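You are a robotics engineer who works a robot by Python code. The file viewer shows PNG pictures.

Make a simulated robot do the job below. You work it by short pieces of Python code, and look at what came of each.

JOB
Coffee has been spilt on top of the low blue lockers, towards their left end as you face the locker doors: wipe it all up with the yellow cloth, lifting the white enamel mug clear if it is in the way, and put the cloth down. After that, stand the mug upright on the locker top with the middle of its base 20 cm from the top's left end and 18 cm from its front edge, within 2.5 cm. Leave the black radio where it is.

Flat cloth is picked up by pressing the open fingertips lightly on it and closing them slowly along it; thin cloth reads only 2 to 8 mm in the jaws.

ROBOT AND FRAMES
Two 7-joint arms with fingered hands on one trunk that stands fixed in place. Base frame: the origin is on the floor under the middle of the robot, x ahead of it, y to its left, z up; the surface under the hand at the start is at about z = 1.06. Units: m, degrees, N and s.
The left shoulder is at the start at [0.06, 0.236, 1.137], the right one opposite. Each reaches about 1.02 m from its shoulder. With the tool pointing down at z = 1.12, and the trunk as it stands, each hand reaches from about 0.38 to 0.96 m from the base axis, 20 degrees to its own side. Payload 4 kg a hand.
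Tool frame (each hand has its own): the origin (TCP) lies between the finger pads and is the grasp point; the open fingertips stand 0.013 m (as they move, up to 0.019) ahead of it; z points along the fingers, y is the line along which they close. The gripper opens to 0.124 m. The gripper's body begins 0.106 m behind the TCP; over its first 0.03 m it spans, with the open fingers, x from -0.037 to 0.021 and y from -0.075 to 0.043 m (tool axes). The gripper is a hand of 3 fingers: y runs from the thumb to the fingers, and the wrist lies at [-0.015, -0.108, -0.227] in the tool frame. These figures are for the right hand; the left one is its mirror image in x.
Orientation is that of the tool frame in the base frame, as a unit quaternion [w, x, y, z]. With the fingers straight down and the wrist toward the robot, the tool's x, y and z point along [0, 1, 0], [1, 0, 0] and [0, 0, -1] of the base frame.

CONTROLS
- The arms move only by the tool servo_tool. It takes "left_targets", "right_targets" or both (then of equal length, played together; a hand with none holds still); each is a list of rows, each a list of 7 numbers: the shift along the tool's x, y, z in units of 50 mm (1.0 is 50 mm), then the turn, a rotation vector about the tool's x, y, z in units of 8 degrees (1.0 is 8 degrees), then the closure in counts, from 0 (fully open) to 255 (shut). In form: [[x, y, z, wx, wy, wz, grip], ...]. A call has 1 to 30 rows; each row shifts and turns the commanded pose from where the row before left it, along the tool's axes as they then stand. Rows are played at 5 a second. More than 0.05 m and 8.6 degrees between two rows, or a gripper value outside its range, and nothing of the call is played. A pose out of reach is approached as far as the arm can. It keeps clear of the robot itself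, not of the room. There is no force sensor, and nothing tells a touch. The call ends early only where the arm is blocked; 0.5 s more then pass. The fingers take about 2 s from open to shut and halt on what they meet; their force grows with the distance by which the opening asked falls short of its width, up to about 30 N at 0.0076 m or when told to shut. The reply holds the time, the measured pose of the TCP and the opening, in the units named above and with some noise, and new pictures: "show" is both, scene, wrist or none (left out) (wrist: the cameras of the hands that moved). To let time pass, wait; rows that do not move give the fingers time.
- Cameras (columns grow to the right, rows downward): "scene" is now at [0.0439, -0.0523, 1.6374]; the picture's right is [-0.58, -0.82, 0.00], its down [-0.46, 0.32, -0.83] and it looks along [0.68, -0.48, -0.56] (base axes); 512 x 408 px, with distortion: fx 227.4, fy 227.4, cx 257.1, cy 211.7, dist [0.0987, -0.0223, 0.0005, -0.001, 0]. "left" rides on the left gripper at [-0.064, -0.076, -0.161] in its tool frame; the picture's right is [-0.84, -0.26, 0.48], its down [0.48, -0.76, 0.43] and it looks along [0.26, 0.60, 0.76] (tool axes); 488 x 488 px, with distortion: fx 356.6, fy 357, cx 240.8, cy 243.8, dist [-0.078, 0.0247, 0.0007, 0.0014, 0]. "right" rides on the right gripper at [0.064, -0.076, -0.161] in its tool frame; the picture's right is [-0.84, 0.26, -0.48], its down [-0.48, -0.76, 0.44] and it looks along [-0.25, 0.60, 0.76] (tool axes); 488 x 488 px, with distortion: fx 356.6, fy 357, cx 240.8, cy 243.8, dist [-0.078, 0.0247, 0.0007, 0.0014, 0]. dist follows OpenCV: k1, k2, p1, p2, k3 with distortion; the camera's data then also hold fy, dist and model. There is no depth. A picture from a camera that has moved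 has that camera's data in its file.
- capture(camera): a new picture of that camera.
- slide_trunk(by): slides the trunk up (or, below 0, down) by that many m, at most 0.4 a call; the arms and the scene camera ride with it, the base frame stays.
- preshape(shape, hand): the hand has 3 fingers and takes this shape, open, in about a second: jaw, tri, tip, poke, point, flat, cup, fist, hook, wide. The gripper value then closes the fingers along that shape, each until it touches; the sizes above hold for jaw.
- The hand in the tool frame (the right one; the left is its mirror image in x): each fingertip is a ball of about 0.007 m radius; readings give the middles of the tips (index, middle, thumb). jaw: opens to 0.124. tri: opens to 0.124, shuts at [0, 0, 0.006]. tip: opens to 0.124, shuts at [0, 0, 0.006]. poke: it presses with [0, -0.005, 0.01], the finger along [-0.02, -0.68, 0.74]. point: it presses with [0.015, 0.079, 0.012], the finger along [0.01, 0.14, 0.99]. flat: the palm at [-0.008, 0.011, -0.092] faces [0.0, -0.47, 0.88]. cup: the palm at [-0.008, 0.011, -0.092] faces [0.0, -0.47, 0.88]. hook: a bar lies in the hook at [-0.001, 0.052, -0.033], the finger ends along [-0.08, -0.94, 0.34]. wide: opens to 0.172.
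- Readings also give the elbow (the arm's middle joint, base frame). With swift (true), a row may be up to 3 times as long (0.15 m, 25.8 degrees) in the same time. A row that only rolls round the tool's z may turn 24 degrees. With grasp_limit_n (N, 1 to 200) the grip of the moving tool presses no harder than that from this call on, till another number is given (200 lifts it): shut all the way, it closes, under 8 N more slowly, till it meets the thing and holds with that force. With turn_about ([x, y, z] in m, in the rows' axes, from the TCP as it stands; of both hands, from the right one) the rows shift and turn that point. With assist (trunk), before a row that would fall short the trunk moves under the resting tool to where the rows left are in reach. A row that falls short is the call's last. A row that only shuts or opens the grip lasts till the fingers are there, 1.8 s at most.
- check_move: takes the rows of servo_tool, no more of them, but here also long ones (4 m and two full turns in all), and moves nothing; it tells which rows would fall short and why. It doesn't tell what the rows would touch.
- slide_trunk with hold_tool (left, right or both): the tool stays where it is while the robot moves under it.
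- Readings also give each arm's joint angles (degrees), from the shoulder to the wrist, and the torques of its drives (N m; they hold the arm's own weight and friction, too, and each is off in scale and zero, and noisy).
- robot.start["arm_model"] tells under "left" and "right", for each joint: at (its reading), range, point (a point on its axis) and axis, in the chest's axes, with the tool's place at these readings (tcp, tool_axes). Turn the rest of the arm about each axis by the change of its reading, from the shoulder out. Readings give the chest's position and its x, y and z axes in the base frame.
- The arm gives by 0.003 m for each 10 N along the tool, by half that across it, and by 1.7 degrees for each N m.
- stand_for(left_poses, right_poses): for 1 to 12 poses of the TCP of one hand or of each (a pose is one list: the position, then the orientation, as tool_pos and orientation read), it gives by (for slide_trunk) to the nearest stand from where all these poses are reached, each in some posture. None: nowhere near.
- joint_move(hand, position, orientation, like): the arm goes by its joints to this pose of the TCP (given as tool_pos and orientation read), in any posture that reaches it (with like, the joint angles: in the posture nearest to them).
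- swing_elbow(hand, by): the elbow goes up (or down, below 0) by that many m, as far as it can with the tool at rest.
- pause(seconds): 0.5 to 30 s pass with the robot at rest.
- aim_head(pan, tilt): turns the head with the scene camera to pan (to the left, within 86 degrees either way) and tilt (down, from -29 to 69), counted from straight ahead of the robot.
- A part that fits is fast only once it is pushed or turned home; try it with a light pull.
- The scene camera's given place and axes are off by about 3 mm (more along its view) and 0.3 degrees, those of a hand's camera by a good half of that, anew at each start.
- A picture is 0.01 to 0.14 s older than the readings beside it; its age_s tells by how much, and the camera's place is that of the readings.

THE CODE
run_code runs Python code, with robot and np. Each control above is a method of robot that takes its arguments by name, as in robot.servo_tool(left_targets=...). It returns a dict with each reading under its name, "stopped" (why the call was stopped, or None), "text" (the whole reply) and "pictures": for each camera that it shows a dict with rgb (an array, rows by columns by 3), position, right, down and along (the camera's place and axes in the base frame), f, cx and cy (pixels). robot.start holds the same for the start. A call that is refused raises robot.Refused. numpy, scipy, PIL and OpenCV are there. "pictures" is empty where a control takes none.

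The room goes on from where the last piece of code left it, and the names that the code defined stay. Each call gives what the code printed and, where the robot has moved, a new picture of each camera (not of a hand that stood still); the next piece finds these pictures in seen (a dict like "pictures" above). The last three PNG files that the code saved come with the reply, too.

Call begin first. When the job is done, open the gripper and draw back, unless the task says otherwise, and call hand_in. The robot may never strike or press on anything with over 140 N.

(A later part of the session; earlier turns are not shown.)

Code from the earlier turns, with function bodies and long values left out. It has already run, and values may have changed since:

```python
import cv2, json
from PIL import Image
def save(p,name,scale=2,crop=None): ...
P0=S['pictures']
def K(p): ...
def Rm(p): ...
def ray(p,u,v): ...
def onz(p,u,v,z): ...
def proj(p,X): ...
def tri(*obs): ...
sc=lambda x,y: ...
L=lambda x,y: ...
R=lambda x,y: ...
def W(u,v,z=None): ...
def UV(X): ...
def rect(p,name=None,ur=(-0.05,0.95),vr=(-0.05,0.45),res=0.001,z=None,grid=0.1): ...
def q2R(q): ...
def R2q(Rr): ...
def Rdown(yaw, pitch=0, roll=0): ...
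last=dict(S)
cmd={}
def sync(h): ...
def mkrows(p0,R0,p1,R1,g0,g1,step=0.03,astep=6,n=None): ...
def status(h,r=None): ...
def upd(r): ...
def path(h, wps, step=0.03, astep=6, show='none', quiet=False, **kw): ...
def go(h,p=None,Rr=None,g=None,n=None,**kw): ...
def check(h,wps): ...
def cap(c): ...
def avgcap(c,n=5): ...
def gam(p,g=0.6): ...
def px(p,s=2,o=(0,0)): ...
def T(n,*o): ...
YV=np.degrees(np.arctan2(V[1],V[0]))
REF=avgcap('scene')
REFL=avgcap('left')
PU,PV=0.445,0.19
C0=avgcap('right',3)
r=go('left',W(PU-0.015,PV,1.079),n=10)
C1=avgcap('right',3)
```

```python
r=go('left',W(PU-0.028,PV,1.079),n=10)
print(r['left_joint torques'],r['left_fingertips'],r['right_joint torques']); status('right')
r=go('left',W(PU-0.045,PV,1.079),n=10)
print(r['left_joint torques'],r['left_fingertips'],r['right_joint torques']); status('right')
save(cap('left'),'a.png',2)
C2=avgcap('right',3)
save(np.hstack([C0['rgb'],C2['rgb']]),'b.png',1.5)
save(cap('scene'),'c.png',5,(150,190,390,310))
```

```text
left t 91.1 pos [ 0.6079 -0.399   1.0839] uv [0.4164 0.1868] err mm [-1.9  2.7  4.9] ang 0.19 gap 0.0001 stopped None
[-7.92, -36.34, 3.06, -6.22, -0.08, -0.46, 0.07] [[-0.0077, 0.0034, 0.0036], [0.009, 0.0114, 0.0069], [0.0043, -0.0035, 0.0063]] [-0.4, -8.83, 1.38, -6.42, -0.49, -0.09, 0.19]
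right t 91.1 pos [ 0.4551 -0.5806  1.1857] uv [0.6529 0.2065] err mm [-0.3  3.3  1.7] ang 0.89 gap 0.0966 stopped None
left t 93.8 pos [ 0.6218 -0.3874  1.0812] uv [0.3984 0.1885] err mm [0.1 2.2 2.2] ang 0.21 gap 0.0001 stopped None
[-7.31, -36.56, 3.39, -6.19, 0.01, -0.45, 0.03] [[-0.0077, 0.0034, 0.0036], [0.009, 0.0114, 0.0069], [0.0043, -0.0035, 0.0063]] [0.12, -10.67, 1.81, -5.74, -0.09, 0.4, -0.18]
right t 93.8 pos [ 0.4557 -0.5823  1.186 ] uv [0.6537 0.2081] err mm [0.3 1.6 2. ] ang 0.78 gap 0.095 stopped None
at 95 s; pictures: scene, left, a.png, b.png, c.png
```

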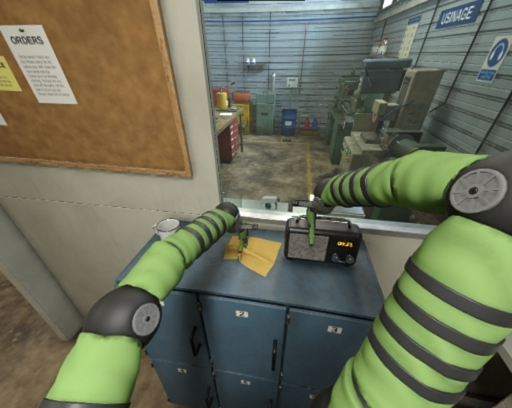

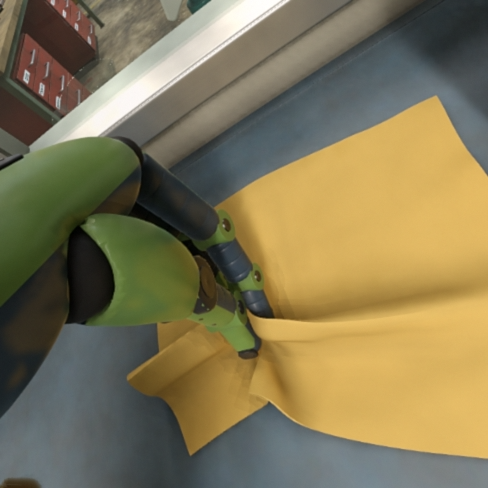

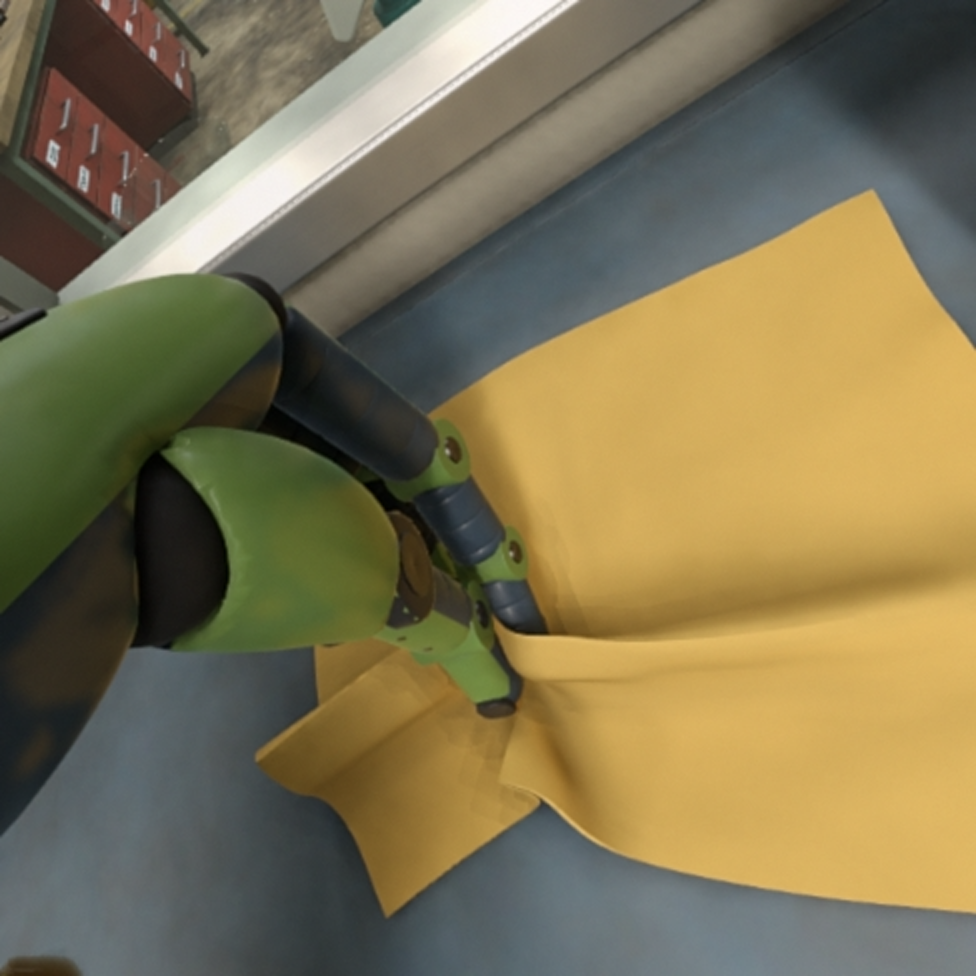

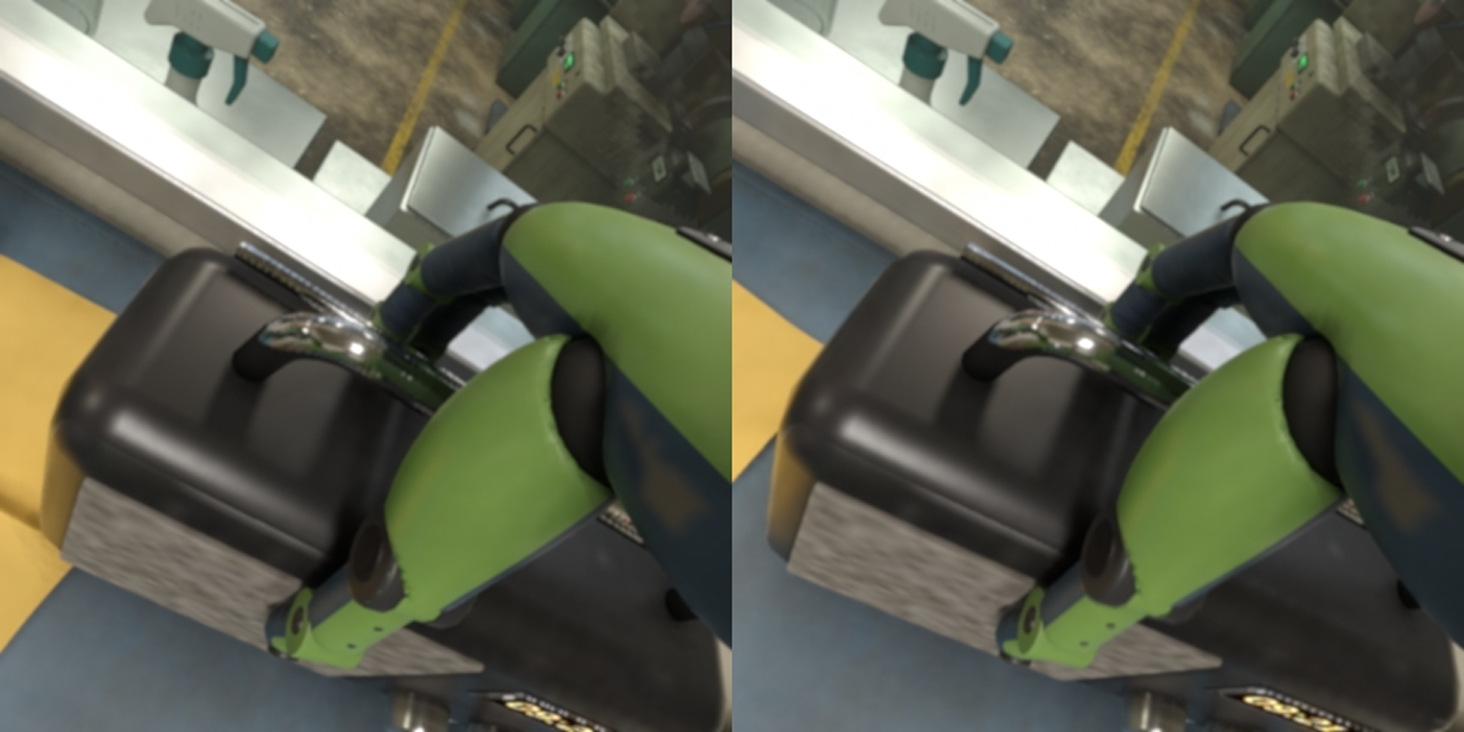

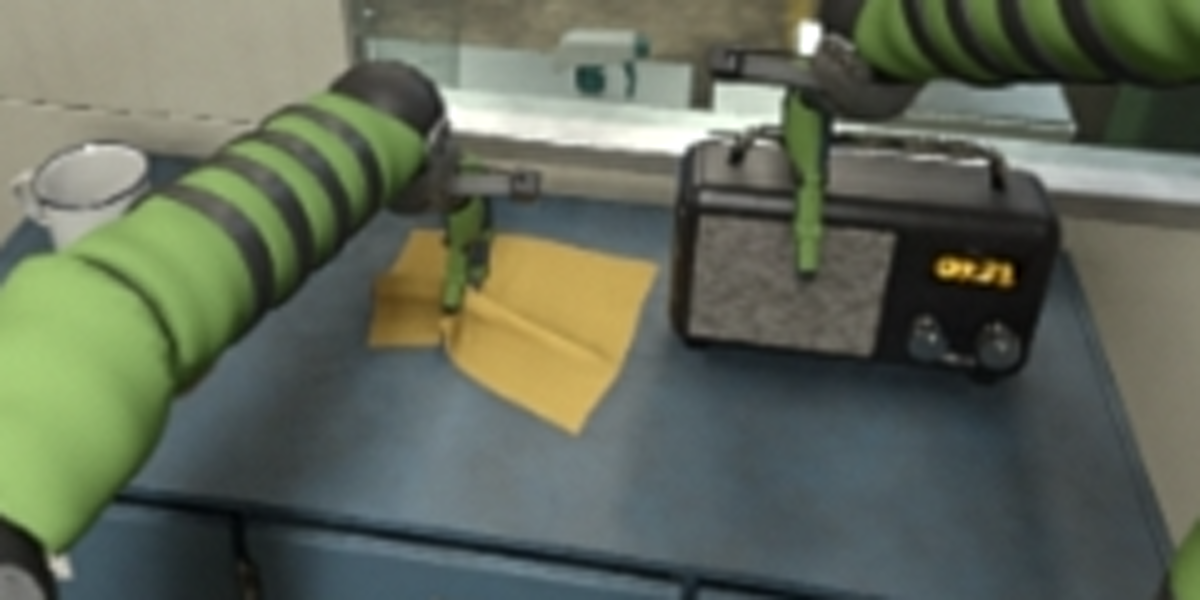

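```python
go('right',g=0,n=10,grasp_limit_n=200)
go('right',n=2)
print(last['right_fingertips'])
go('right',W(0.655,0.209,1.32),step=0.02)
go('left',W(PU-0.045,PV,1.084),g=120,n=8)
go('left',W(PU-0.045,PV,1.17),g=0,step=0.015)
save(cap('left'),'a.png',2)
path('left',[(W(0.25,0.05,1.28),Rdown(-30),0),([0.56,0.10,1.30],Rdown(-20),0)])
s=avgcap('scene')
save(np.vstack([REF['rgb'][190:310,150:390],s['rgb'][190:310,150:390]]),'b.png',4)
```

```text
right t 102.1 pos [ 0.4561 -0.5839  1.184 ] uv [0.6546 0.2095] err mm [ 0.7 -0.   0. ] ang 0.28 gap 0.1222 stopped None
right t 102.6 pos [ 0.4561 -0.5839  1.184 ] uv [0.6546 0.2095] err mm [ 0.7 -0.   0. ] ang 0.28 gap 0.1222 stopped None
[[0.0076, 0.0686, 0.0055], [-0.0088, 0.0695, 0.0049], [0.0002, -0.0693, 0.0017]]
right t 104.7 pos [ 0.4562 -0.5837  1.3182] uv [0.6543 0.2094] err mm [ 0.8  0.2 -1.8] ang 0.28 gap 0.1222 stopped None
left t 108.5 pos [ 0.6218 -0.3891  1.0856] uv [0.3996 0.1897] err mm [0.1 0.5 1.6] ang 0.21 gap 0.0644 stopped None
left t 110.1 pos [ 0.6207 -0.3922  1.1714] uv [0.4026 0.1911] err mm [-1.  -2.6  1.4] ang 0.33 gap 0.1179 stopped None
left t 114.9 pos [0.5561 0.101  1.3014] uv [ 0.0983 -0.2025] err mm [-3.9  1.   1.4] ang 0.33 gap 0.1178 stopped None
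at 115 s; pictures: scene, right, left, a.png, b.png
```

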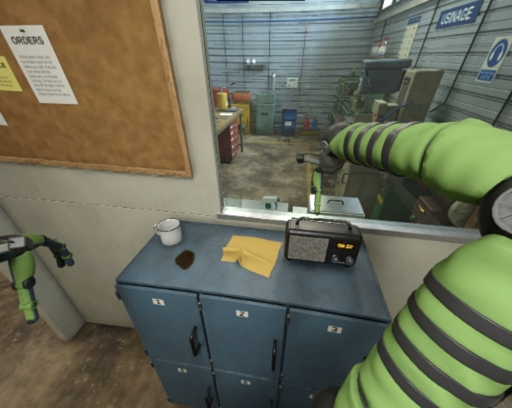

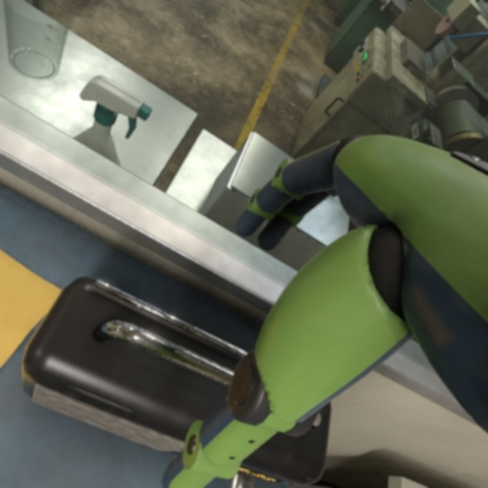

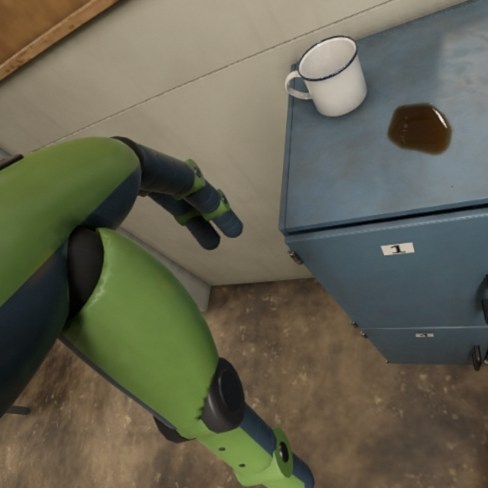

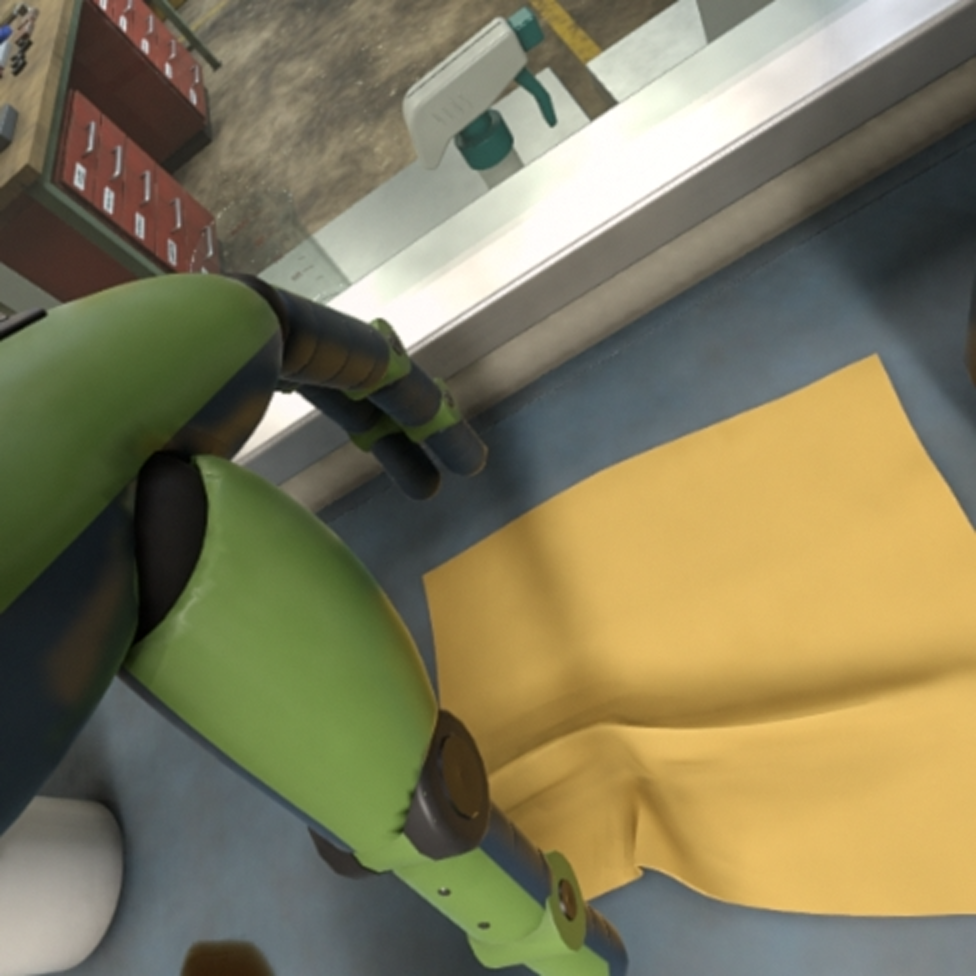

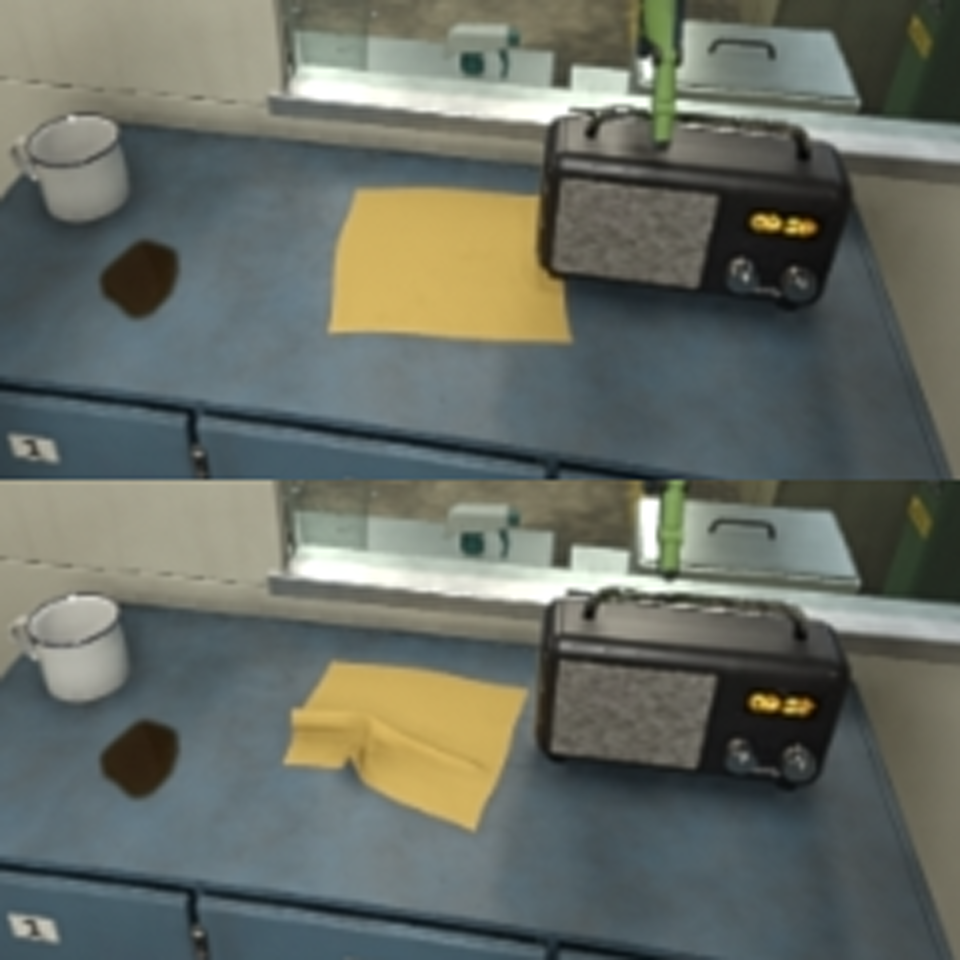

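```python
from scipy.optimize import minimize
from scipy.ndimage import map_coordinates
D1=avgcap('left')
def samp(p,X,ch=0):
    uv=proj(p,X); return map_coordinates(p['rgb'][...,ch].astype(float),[uv[:,1],uv[:,0]],order=1,mode='nearest')
th=np.linspace(0,2*np.pi,120,endpoint=False)
def circ(x,y,z,r): return np.c_[x+r*np.cos(th),y+r*np.sin(th),np.full_like(th,z)]
def fitrim(ps,x0,spread=0.004,tries=12):
    f=lambda a:sum(np.minimum(samp(p,circ(*a)),140).mean() for p in ps)
    best=None;rng=np.random.default_rng(0)
    for i in range(tries):
        a=np.array(x0)+rng.normal(0,spread,4)*[1,1,0.5,0.3]*(i>0)
        o=minimize(f,a,method='Nelder-Mead',options=dict(xatol=1e-5,fatol=1e-3,initial_simplex=np.vstack([a,a+0.002*np.eye(4)])))
        if best is None or o.fun<best.fun: best=o
    return best.x,best.fun
ps=[P0['left'],P0['right'],REFL,D1]
m,fv=fitrim(ps,[0.865,-0.192,1.141,0.042],0.002); print(m,fv,UV(m))
def over(p,Xs,s=4,c=None,w=60):
    c=proj(p,np.mean(Xs,0))[0] if c is None else c
    x0,y0=int(c[0])-w,int(c[1])-w
    im=cv2.warpAffine(p['rgb'],np.array([[s,0,-s*x0+(s-1)/2],[0,s,-s*y0+(s-1)/2]],float),(2*w*s,2*w*s),flags=cv2.INTER_CUBIC)
    for q in proj(p,Xs): cv2.circle(im,(int((q[0]-x0+.5)*s),int((q[1]-y0+.5)*s)),1,(255,0,0),-1)
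    return im
Xs=np.vstack([circ(*m)[::3],circ(m[0],m[1],1.061,0.037)[::3]])
ims=[over(p,Xs) for p in ps]
Image.fromarray(np.vstack([np.hstack(ims[:2]),np.hstack(ims[2:])])).save('a.png')
ZT=1.061
rect(D1,'b.png',ur=(-0.05,0.3),vr=(-0.05,0.4),res=0.0005,grid=0.05)
rect(D1,'c.png',ur=(-0.05,0.2),vr=(0.1,0.32),res=0.0004,grid=0.05,z=1.128);
```

```text
[ 0.8691 -0.1931  1.1412  0.0443] 339.76758517126416 [0.0862 0.2269]
at 117 s; pictures: a.png, b.png, c.png
```

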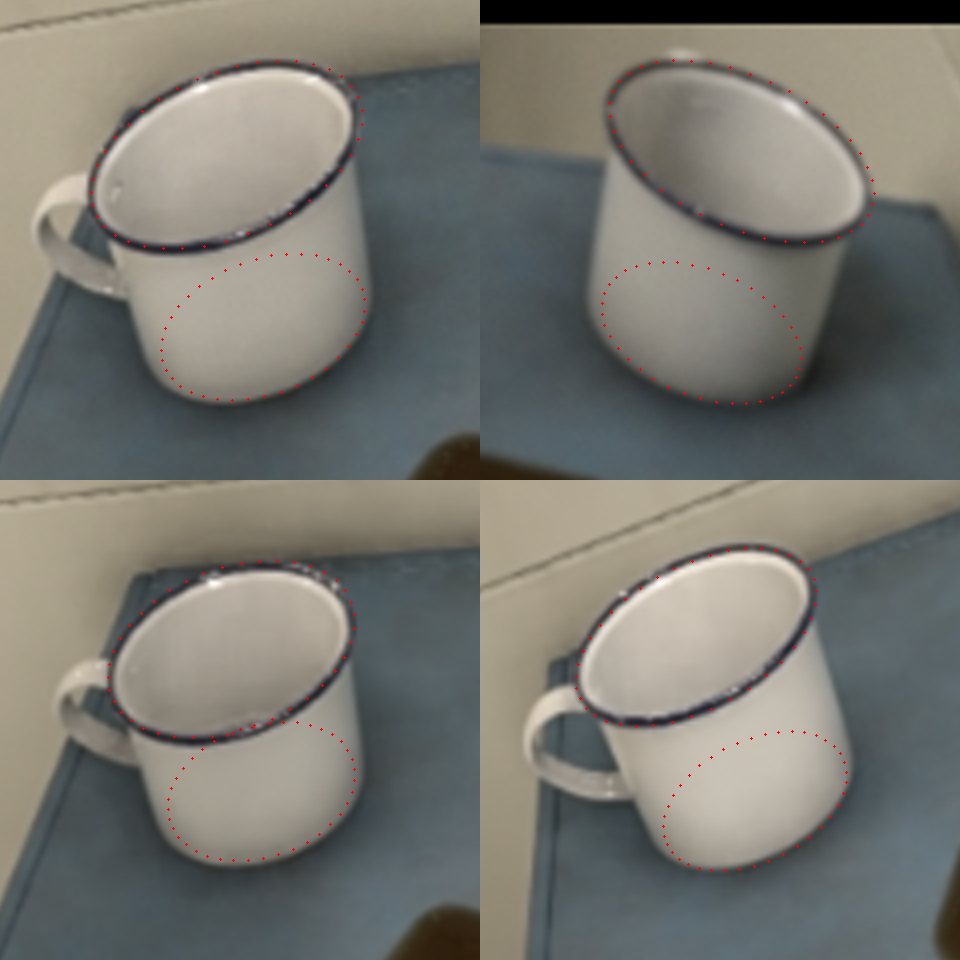

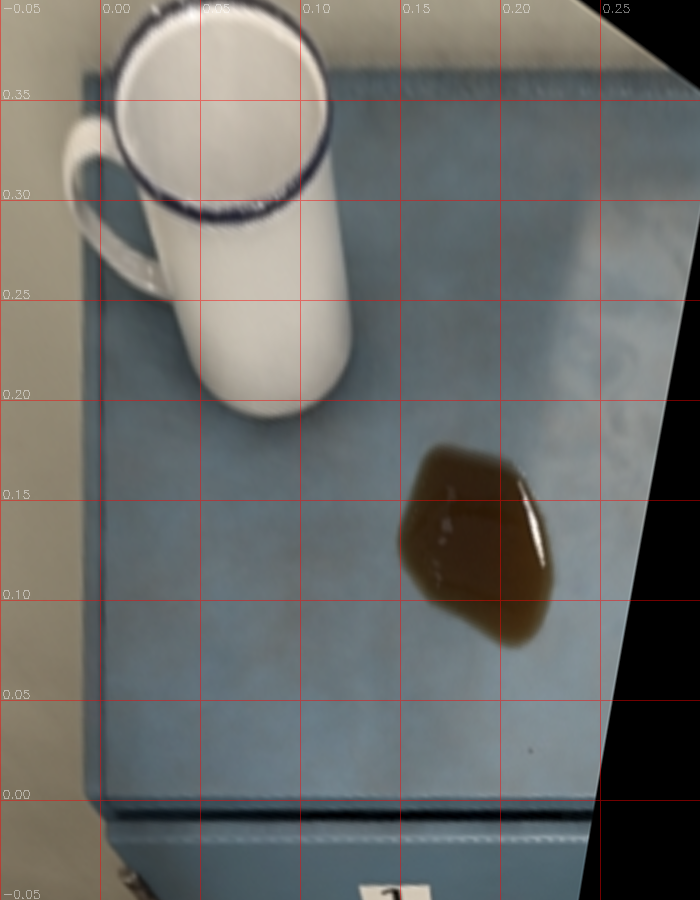

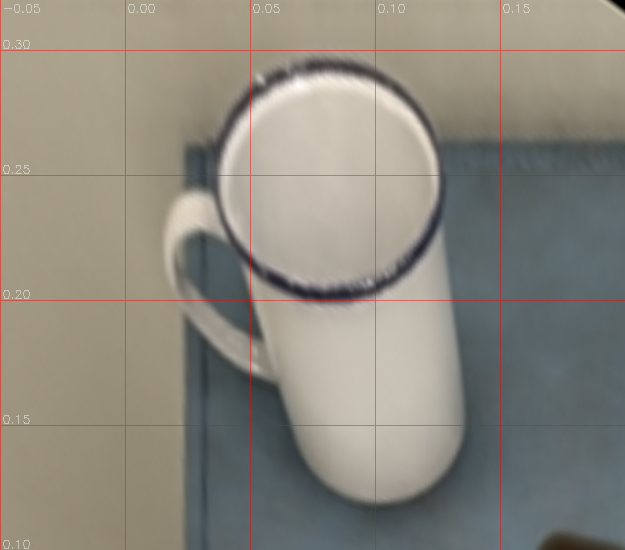

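```python
MY=-20
mug=np.array([0.8685,-0.1928])
check('right',[(W(0.45,0.18,1.32),Rdown(-40)),([0.80,-0.23,1.22],Rdown(MY)),([*mug,1.19],Rdown(MY)),([*mug,1.11],Rdown(MY))])
path('right',[(W(0.45,0.18,1.32),Rdown(-40),0),([0.79,-0.235,1.21],Rdown(MY),0)])
E1=avgcap('right'); save(E1,'a.png',2)
m2,fv=fitrim([E1,P0['right']],m,0.002); print(m2,fv)
m3,fv=fitrim([E1,P0['right'],D1],m,0.002); print(m3,fv)
print(last['right_joint angles'],last['right_elbow'],last['chest position'])
```

```text
every row is in reach
right fingertips at the last pose, as now bent (base frame): [[0.936, -0.208, 1.104], [0.93, -0.224, 1.104], [0.804, -0.169, 1.107]]
right t 123.0 pos [ 0.7878 -0.2325  1.2093] uv [0.1715 0.197 ] err mm [-2.2  2.5 -0.7] ang 0.24 gap 0.1222 stopped None
[ 0.8675 -0.1924  1.1406  0.0437] 148.05263854903671
[ 0.8677 -0.1931  1.1425  0.0441] 258.0618392761909
[1.2, 36.9, 17.6, 74.1, -61.5, 52.5, 55.7] [0.3288, -0.3309, 1.4852] [0.0024, -0.0001, 1.2066]
at 123 s; pictures: scene, right, a.png
```

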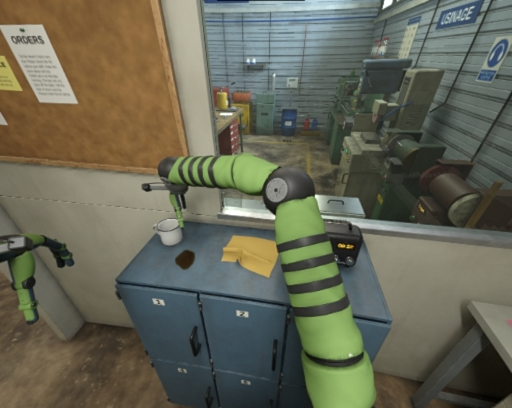

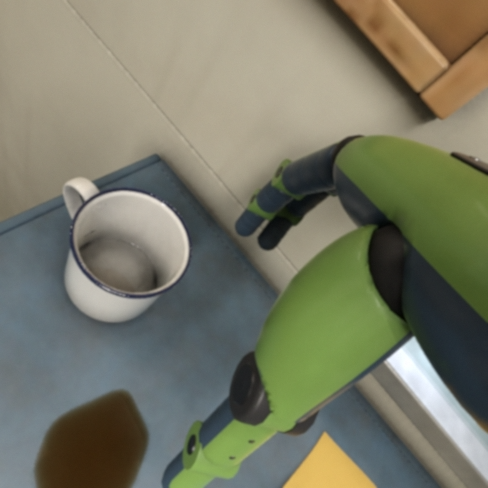

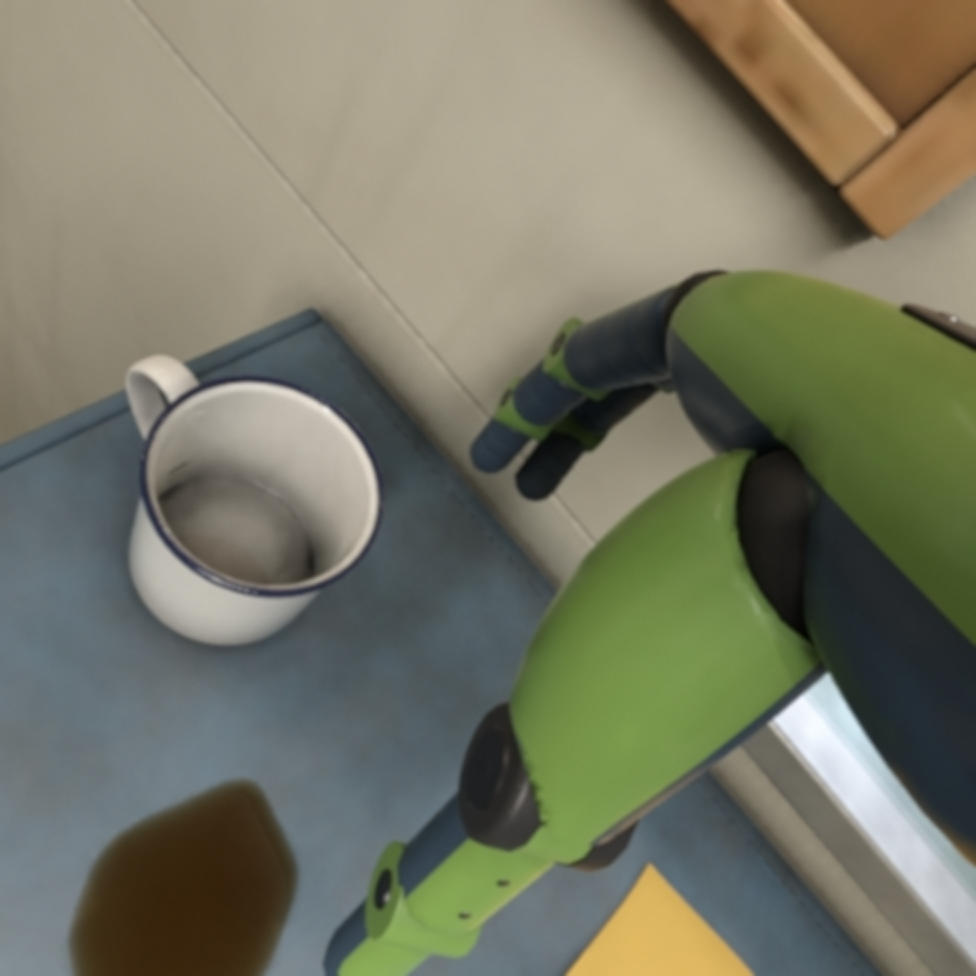

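```python
mug=np.array([0.8677,-0.1927])
go('right',[*mug,1.185],step=0.02)
e=np.array(last['right_tool_pos'])[:2]-mug
go('right',[*mug,1.117],step=0.012)
go('right',g=45,n=4)
print(last['right_fingertips'],last['right_joint torques'])
save(cap('right'),'a.png',2)
l=cap('left'); save(l,'b.png',4,(240,0,488,180))
```

```text
right t 126.6 pos [ 0.8668 -0.1906  1.1839] uv [0.0861 0.2235] err mm [-0.9  2.1 -1.1] ang 0.31 gap 0.1222 stopped None
right t 128.4 pos [ 0.868  -0.1893  1.1168] uv [0.0843 0.2234] err mm [ 0.3  3.4 -0.2] ang 0.24 gap 0.1222 stopped None
right t 131.4 pos [ 0.8688 -0.1906  1.1158] uv [0.0847 0.2249] err mm [ 1.1  2.1 -1.2] ang 0.24 gap 0.1003 stopped None
[[0.0077, 0.0572, 0.0054], [-0.0084, 0.0577, 0.0053], [0.0, -0.0588, 0.0043]] [-8.2, -27.97, 4.51, -7.24, -0.3, -0.37, -0.03]
at 132 s; pictures: scene, right, a.png, b.png
```

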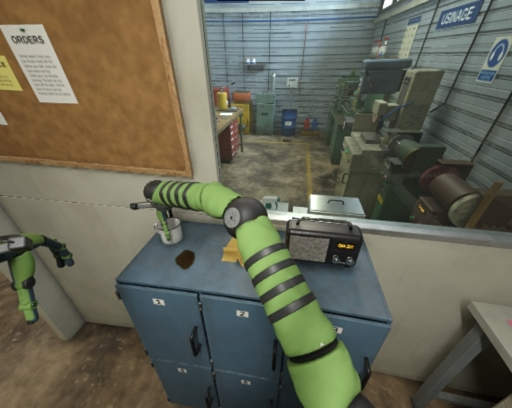

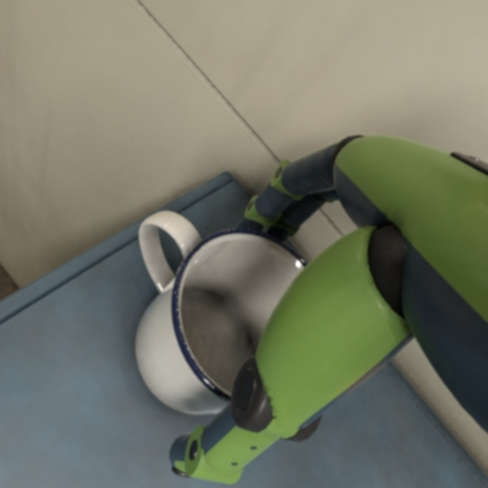

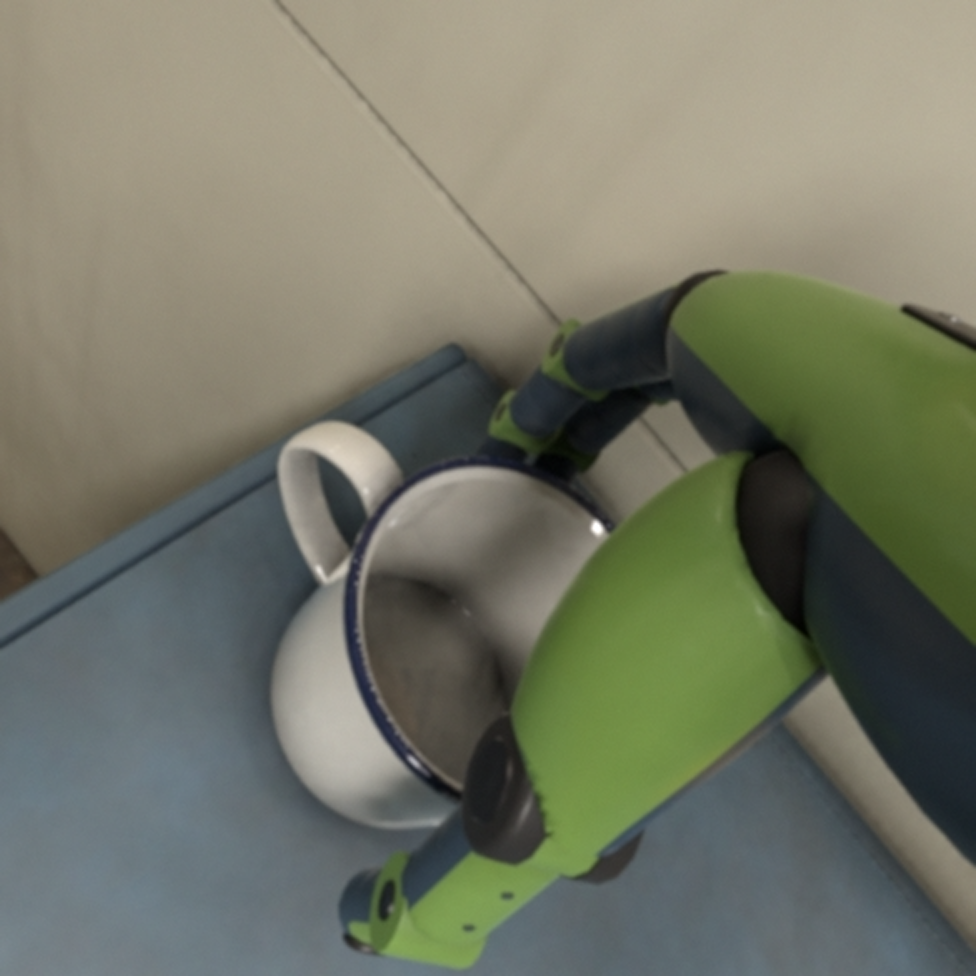

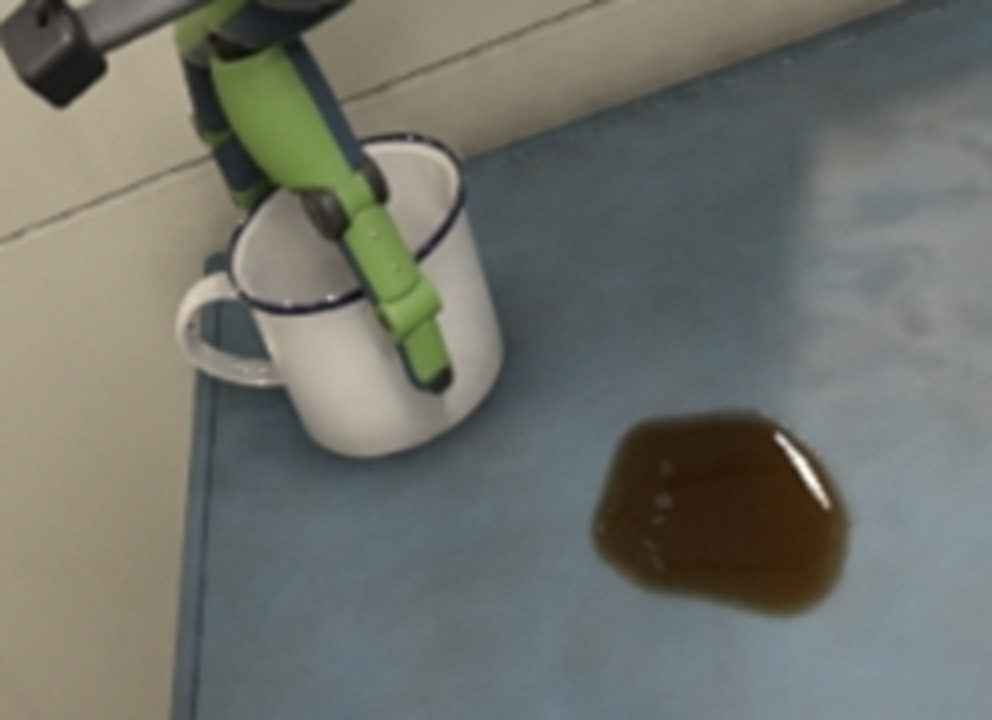

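```python
go('right',[mug[0]-0.0005,mug[1]-0.002,1.116],n=2)
go('right',g=90,n=8,grasp_limit_n=15)
go('right',g=140,n=6,grasp_limit_n=15)
print(last['right_fingertips'],last['right_joint torques'])
F0=avgcap('right',3); pg=np.array(last['right_tool_pos']); Rg=q2R(last['right_orientation'])
F0l=cap('left')
go('right',cmd['right'][0]+[0,0,0.03],n=6)
print(last['right_fingertips'],last['right_joint torques'])
F1=avgcap('right',3); F1l=cap('left')
save(np.hstack([F0['rgb'],F1['rgb']]),'a.png',1.5)
save(np.hstack([F0l['rgb'][0:160,260:420],F1l['rgb'][0:160,260:420]]),'b.png',4)
```

```text
right t 134.7 pos [ 0.8679 -0.1926  1.1157] uv [0.0867 0.2257] err mm [ 0.7  2.1 -0.3] ang 0.24 gap 0.1003 stopped None
right t 136.9 pos [ 0.8683 -0.1927  1.116 ] uv [0.0865 0.226 ] err mm [1.1 2.  0. ] ang 0.24 gap 0.093 stopped None
right t 138.3 pos [ 0.8685 -0.1926  1.1159] uv [0.0863 0.2261] err mm [ 1.3  2.1 -0.1] ang 0.24 gap 0.093 stopped None
[[0.0086, 0.0529, 0.0051], [-0.0106, 0.0537, 0.0057], [0.0003, -0.053, 0.0065]] [-7.27, -26.78, 3.39, -6.18, -0.42, -0.32, 0.0]
right t 140.2 pos [ 0.8668 -0.1929  1.1451] uv [0.0877 0.2251] err mm [-0.4  1.8 -0.9] ang 0.24 gap 0.0911 stopped None
[[0.0077, 0.0496, 0.0055], [-0.0094, 0.0528, 0.0048], [0.0002, -0.0505, 0.0065]] [-9.21, -28.83, 4.83, -7.62, -0.4, -0.55, -0.01]
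at 140 s; pictures: scene, right, a.png, b.png
```

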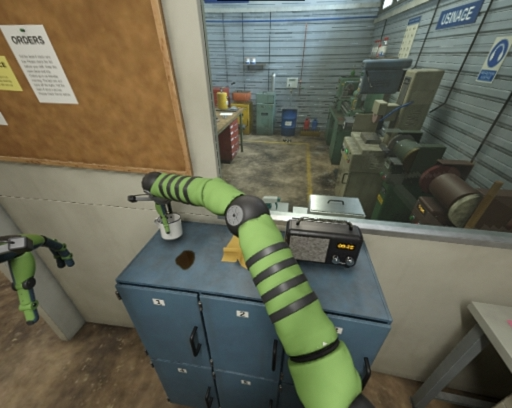

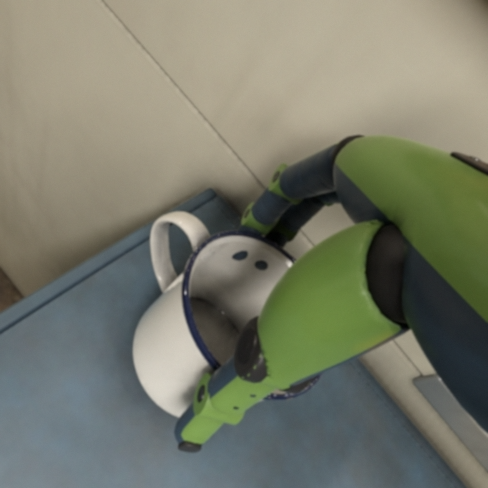

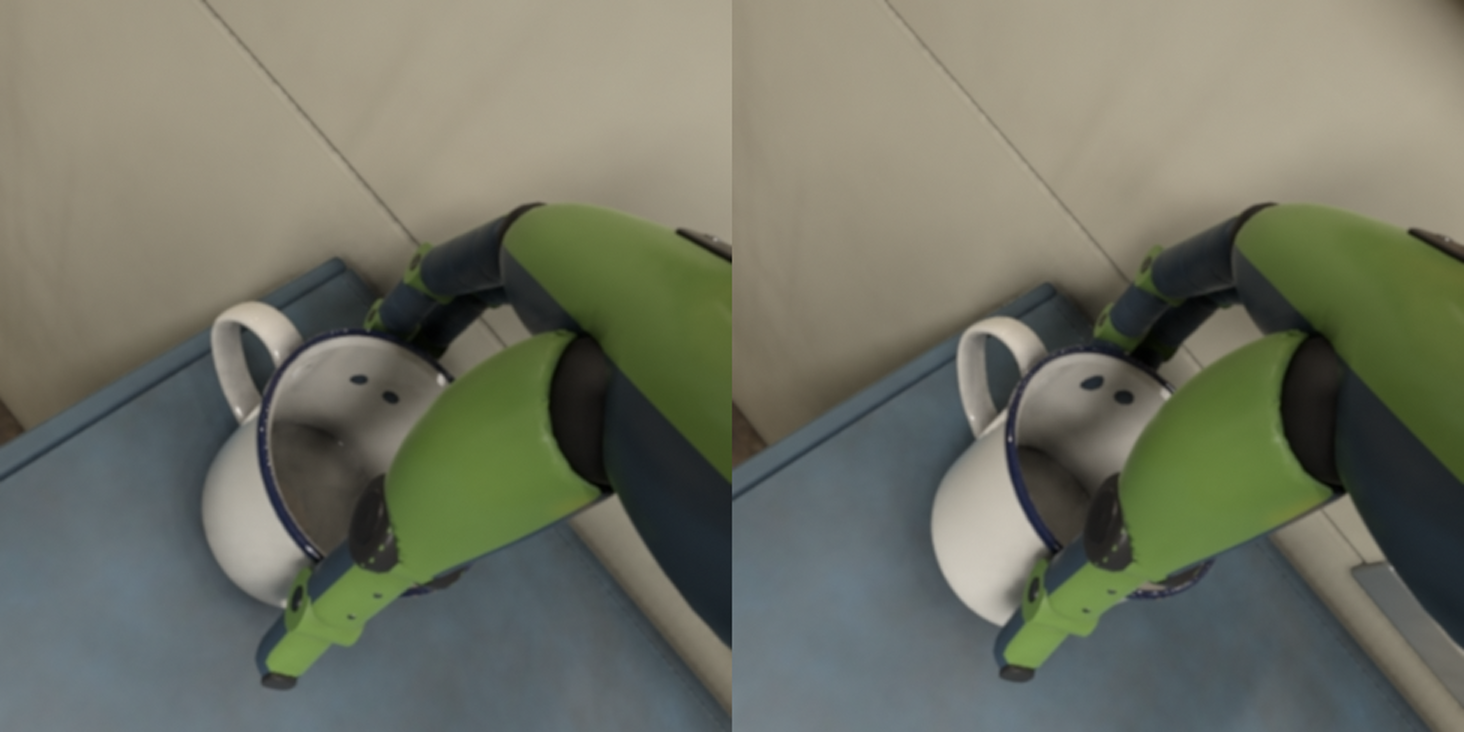

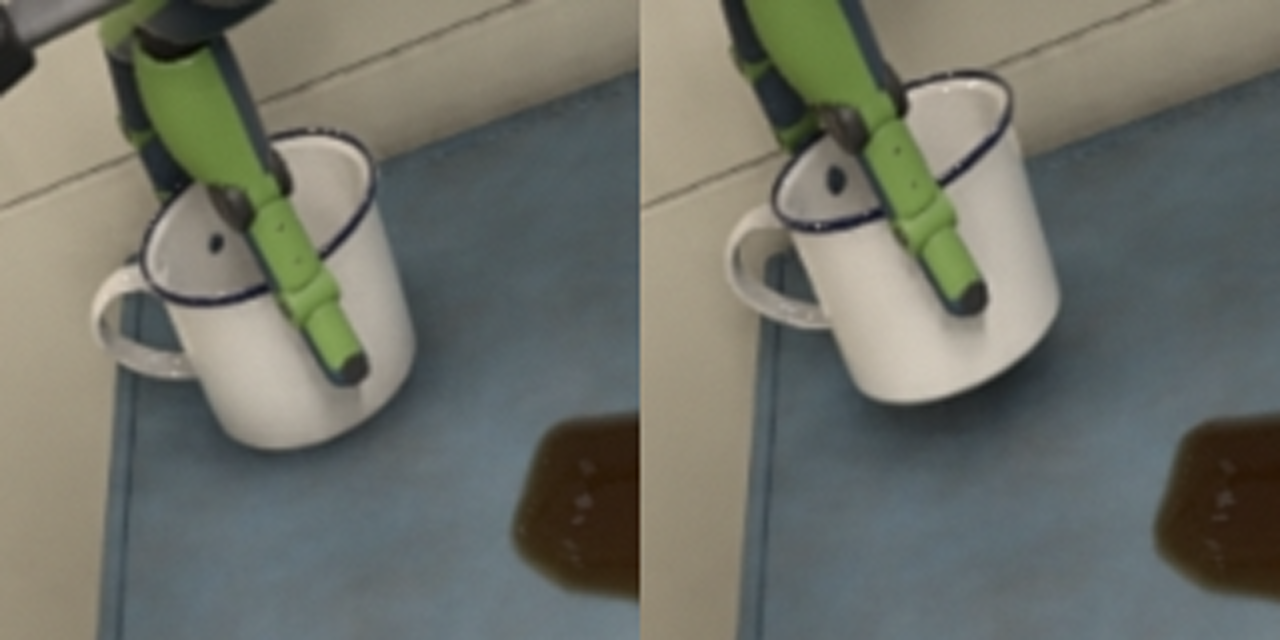

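```python
def circ3(a,r=0.0440):
    n=np.array([a[3],a[4],1.]);n/=np.linalg.norm(n)
    e1=np.cross([0,1,0],n);e1/=np.linalg.norm(e1);e2=np.cross(n,e1)
    return a[:3]+r*(np.outer(np.cos(th),e1)+np.outer(np.sin(th),e2))
def rimscore(p):
    im=p['rgb'].astype(float); r,g,b=im[...,0],im[...,1],im[...,2]
    s=np.clip((b-g)/12,0,1)*np.clip((110-r)/40,0,1)*np.clip(1-(g-r-4)/8,0,1)
    return s
def fitrim3(ps,x0,tries=20,sp=(0.004,0.004,0.004,0.1,0.1)):
    ss=[cv2.GaussianBlur(rimscore(p),(0,0),1.2) for p in ps]
    def f(a):
        X=circ3(a);t=0
        for p,s in zip(ps,ss):
            uv=proj(p,X); t-=map_coordinates(s,[uv[:,1],uv[:,0]],order=1).mean()
        return t
    best=None;rng=np.random.default_rng(0);sp=np.array(sp)
    for i in range(tries):
        a=np.array(x0)+rng.normal(0,1,5)*sp*(i>0)
        o=minimize(f,a,method='Nelder-Mead',options=dict(xatol=1e-5,fatol=1e-4,initial_simplex=np.vstack([a,a+0.5*np.diag(sp)])))
        if best is None or o.fun<best.fun: best=o
    return best.x,best.fun
def mugpts(a):
    n=np.array([a[3],a[4],1.]);n/=np.linalg.norm(n)
    b=a.copy();b[:3]-=0.080*n
    return np.vstack([circ3(a)[::3],circ3(b,0.037)[::3]]),b[:3],n
upd(robot.pause(seconds=4))
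F2=avgcap('right',3);F2l=avgcap('left',3)
for pr in ((F0,F0l),(F1,F1l),(F2,F2l)):
    a,fv=fitrim3(pr,[0.868,-0.193,1.141+(0 if pr[0] is F0 else 0.03),0,0],tries=10)
    X,b,n=mugpts(a); print(a,fv,'tilt',np.degrees(np.arccos(n[2])),'base',b)
Image.fromarray(np.hstack([over(F2,X,s=2,w=140),over(F2l,X,s=4,w=70)])).save('a.png')
print(last['right_fingertips'],last['right_finger_gap'])
```

```text
[ 0.8777 -0.1963  1.1412  0.044   0.0088] -0.43646652969820465 tilt 2.5672524383324147 base [ 0.8742 -0.197   1.0613]
[ 0.8771 -0.202   1.1632  0.1299 -0.1035] -0.44542833269694293 tilt 9.429817522810463 base [ 0.8669 -0.1938  1.0843]
[ 0.8743 -0.2008  1.1642  0.151  -0.0766] -0.4129656602857027 tilt 9.610478113201054 base [ 0.8624 -0.1948  1.0854]
[[0.0083, 0.0464, 0.005], [-0.0091, 0.0496, 0.0053], [-0.0003, -0.0491, 0.0081]] 0.0887
at 146 s; pictures: scene, a.png
```

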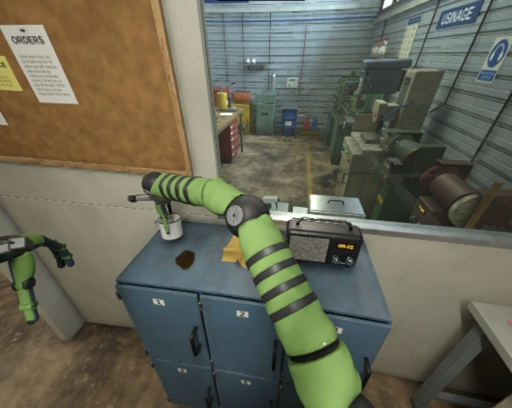

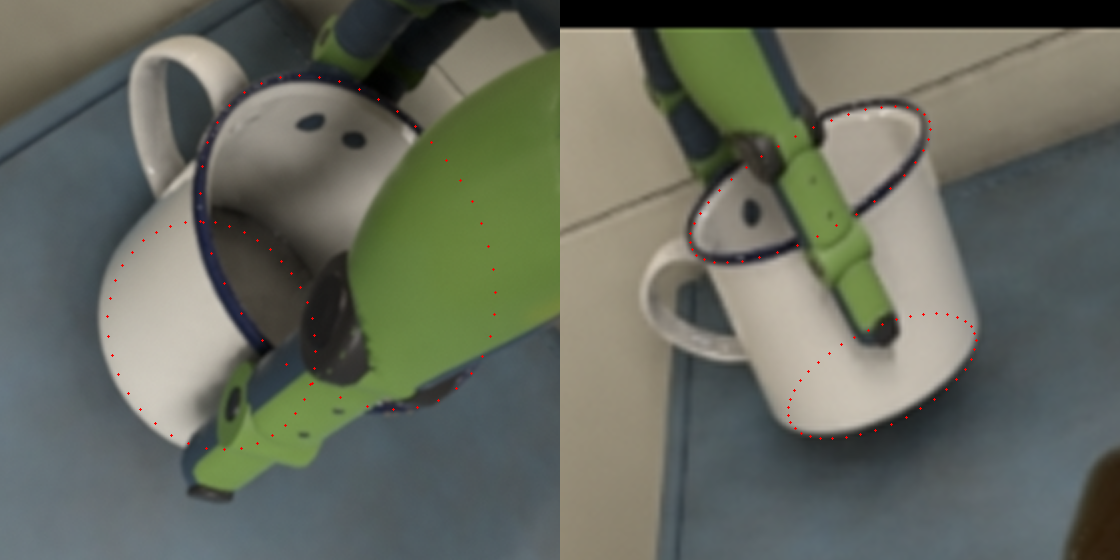

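```python
def mug_in_tool(a):
    p=np.array(last['right_tool_pos']);Rr=q2R(last['right_orientation'])
    X,b,n=mugpts(a); return Rr.T@(b-p),Rr.T@n
print(mug_in_tool(a))
go('right',None,Rdown(MY,9),n=6)
for i in range(3):
    G=avgcap('right',2);Gl=avgcap('left',2)
    a,fv=fitrim3((G,Gl),[0.868,-0.195,1.164,0,0],tries=8)
    X,b,n=mugpts(a); print(last['time_s'],a,round(fv,3),'tilt',np.degrees(np.arccos(n[2])).round(1),'base',b,mug_in_tool(a),last['right_fingertips'],last['right_finger_gap'])
    if i<2: upd(robot.pause(seconds=3))
Image.fromarray(np.hstack([over(G,X,s=2,w=140),over(Gl,X,s=4,w=70)])).save('a.png')
```

```text
(array([-0.0032, -0.0036,  0.0597]), array([-0.0223,  0.1645, -0.9861]))
right t 150.1 pos [ 0.8692 -0.1953  1.1444] uv [0.0877 0.2285] err mm [ 2.  -0.6 -1.6] ang 0.29 gap 0.0886 stopped None
150.1 [ 0.8713 -0.2034  1.1643 -0.0038 -0.035 ] -0.382 tilt 2.0 base [ 0.8716 -0.2006  1.0844] (array([-0.0039, -0.0053,  0.06  ]), array([-0.0385,  0.1634, -0.9858])) [[0.0083, 0.0464, 0.005], [-0.0091, 0.0504, 0.0059], [-0.0013, -0.0483, 0.0089]] 0.0886
155.2 [ 0.872  -0.2022  1.1645 -0.0105 -0.0516] -0.407 tilt 3.0 base [ 0.8728 -0.198   1.0846] (array([-0.0028, -0.0056,  0.0619]), array([-0.0575,  0.1642, -0.9847])) [[0.0083, 0.0464, 0.005], [-0.0102, 0.0505, 0.0053], [0.0013, -0.0488, 0.008]] 0.0887
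159.9 [ 0.8719 -0.2024  1.1647 -0.0072 -0.0426] -0.372 tilt 2.5 base [ 0.8725 -0.199   1.0847] (array([-0.0038, -0.0055,  0.0618]), array([-0.0479,  0.1643, -0.9852])) [[0.0083, 0.0464, 0.005], [-0.0095, 0.0513, 0.0063], [0.0001, -0.0486, 0.0082]] 0.0887
at 160 s; pictures: scene, right, a.png
```

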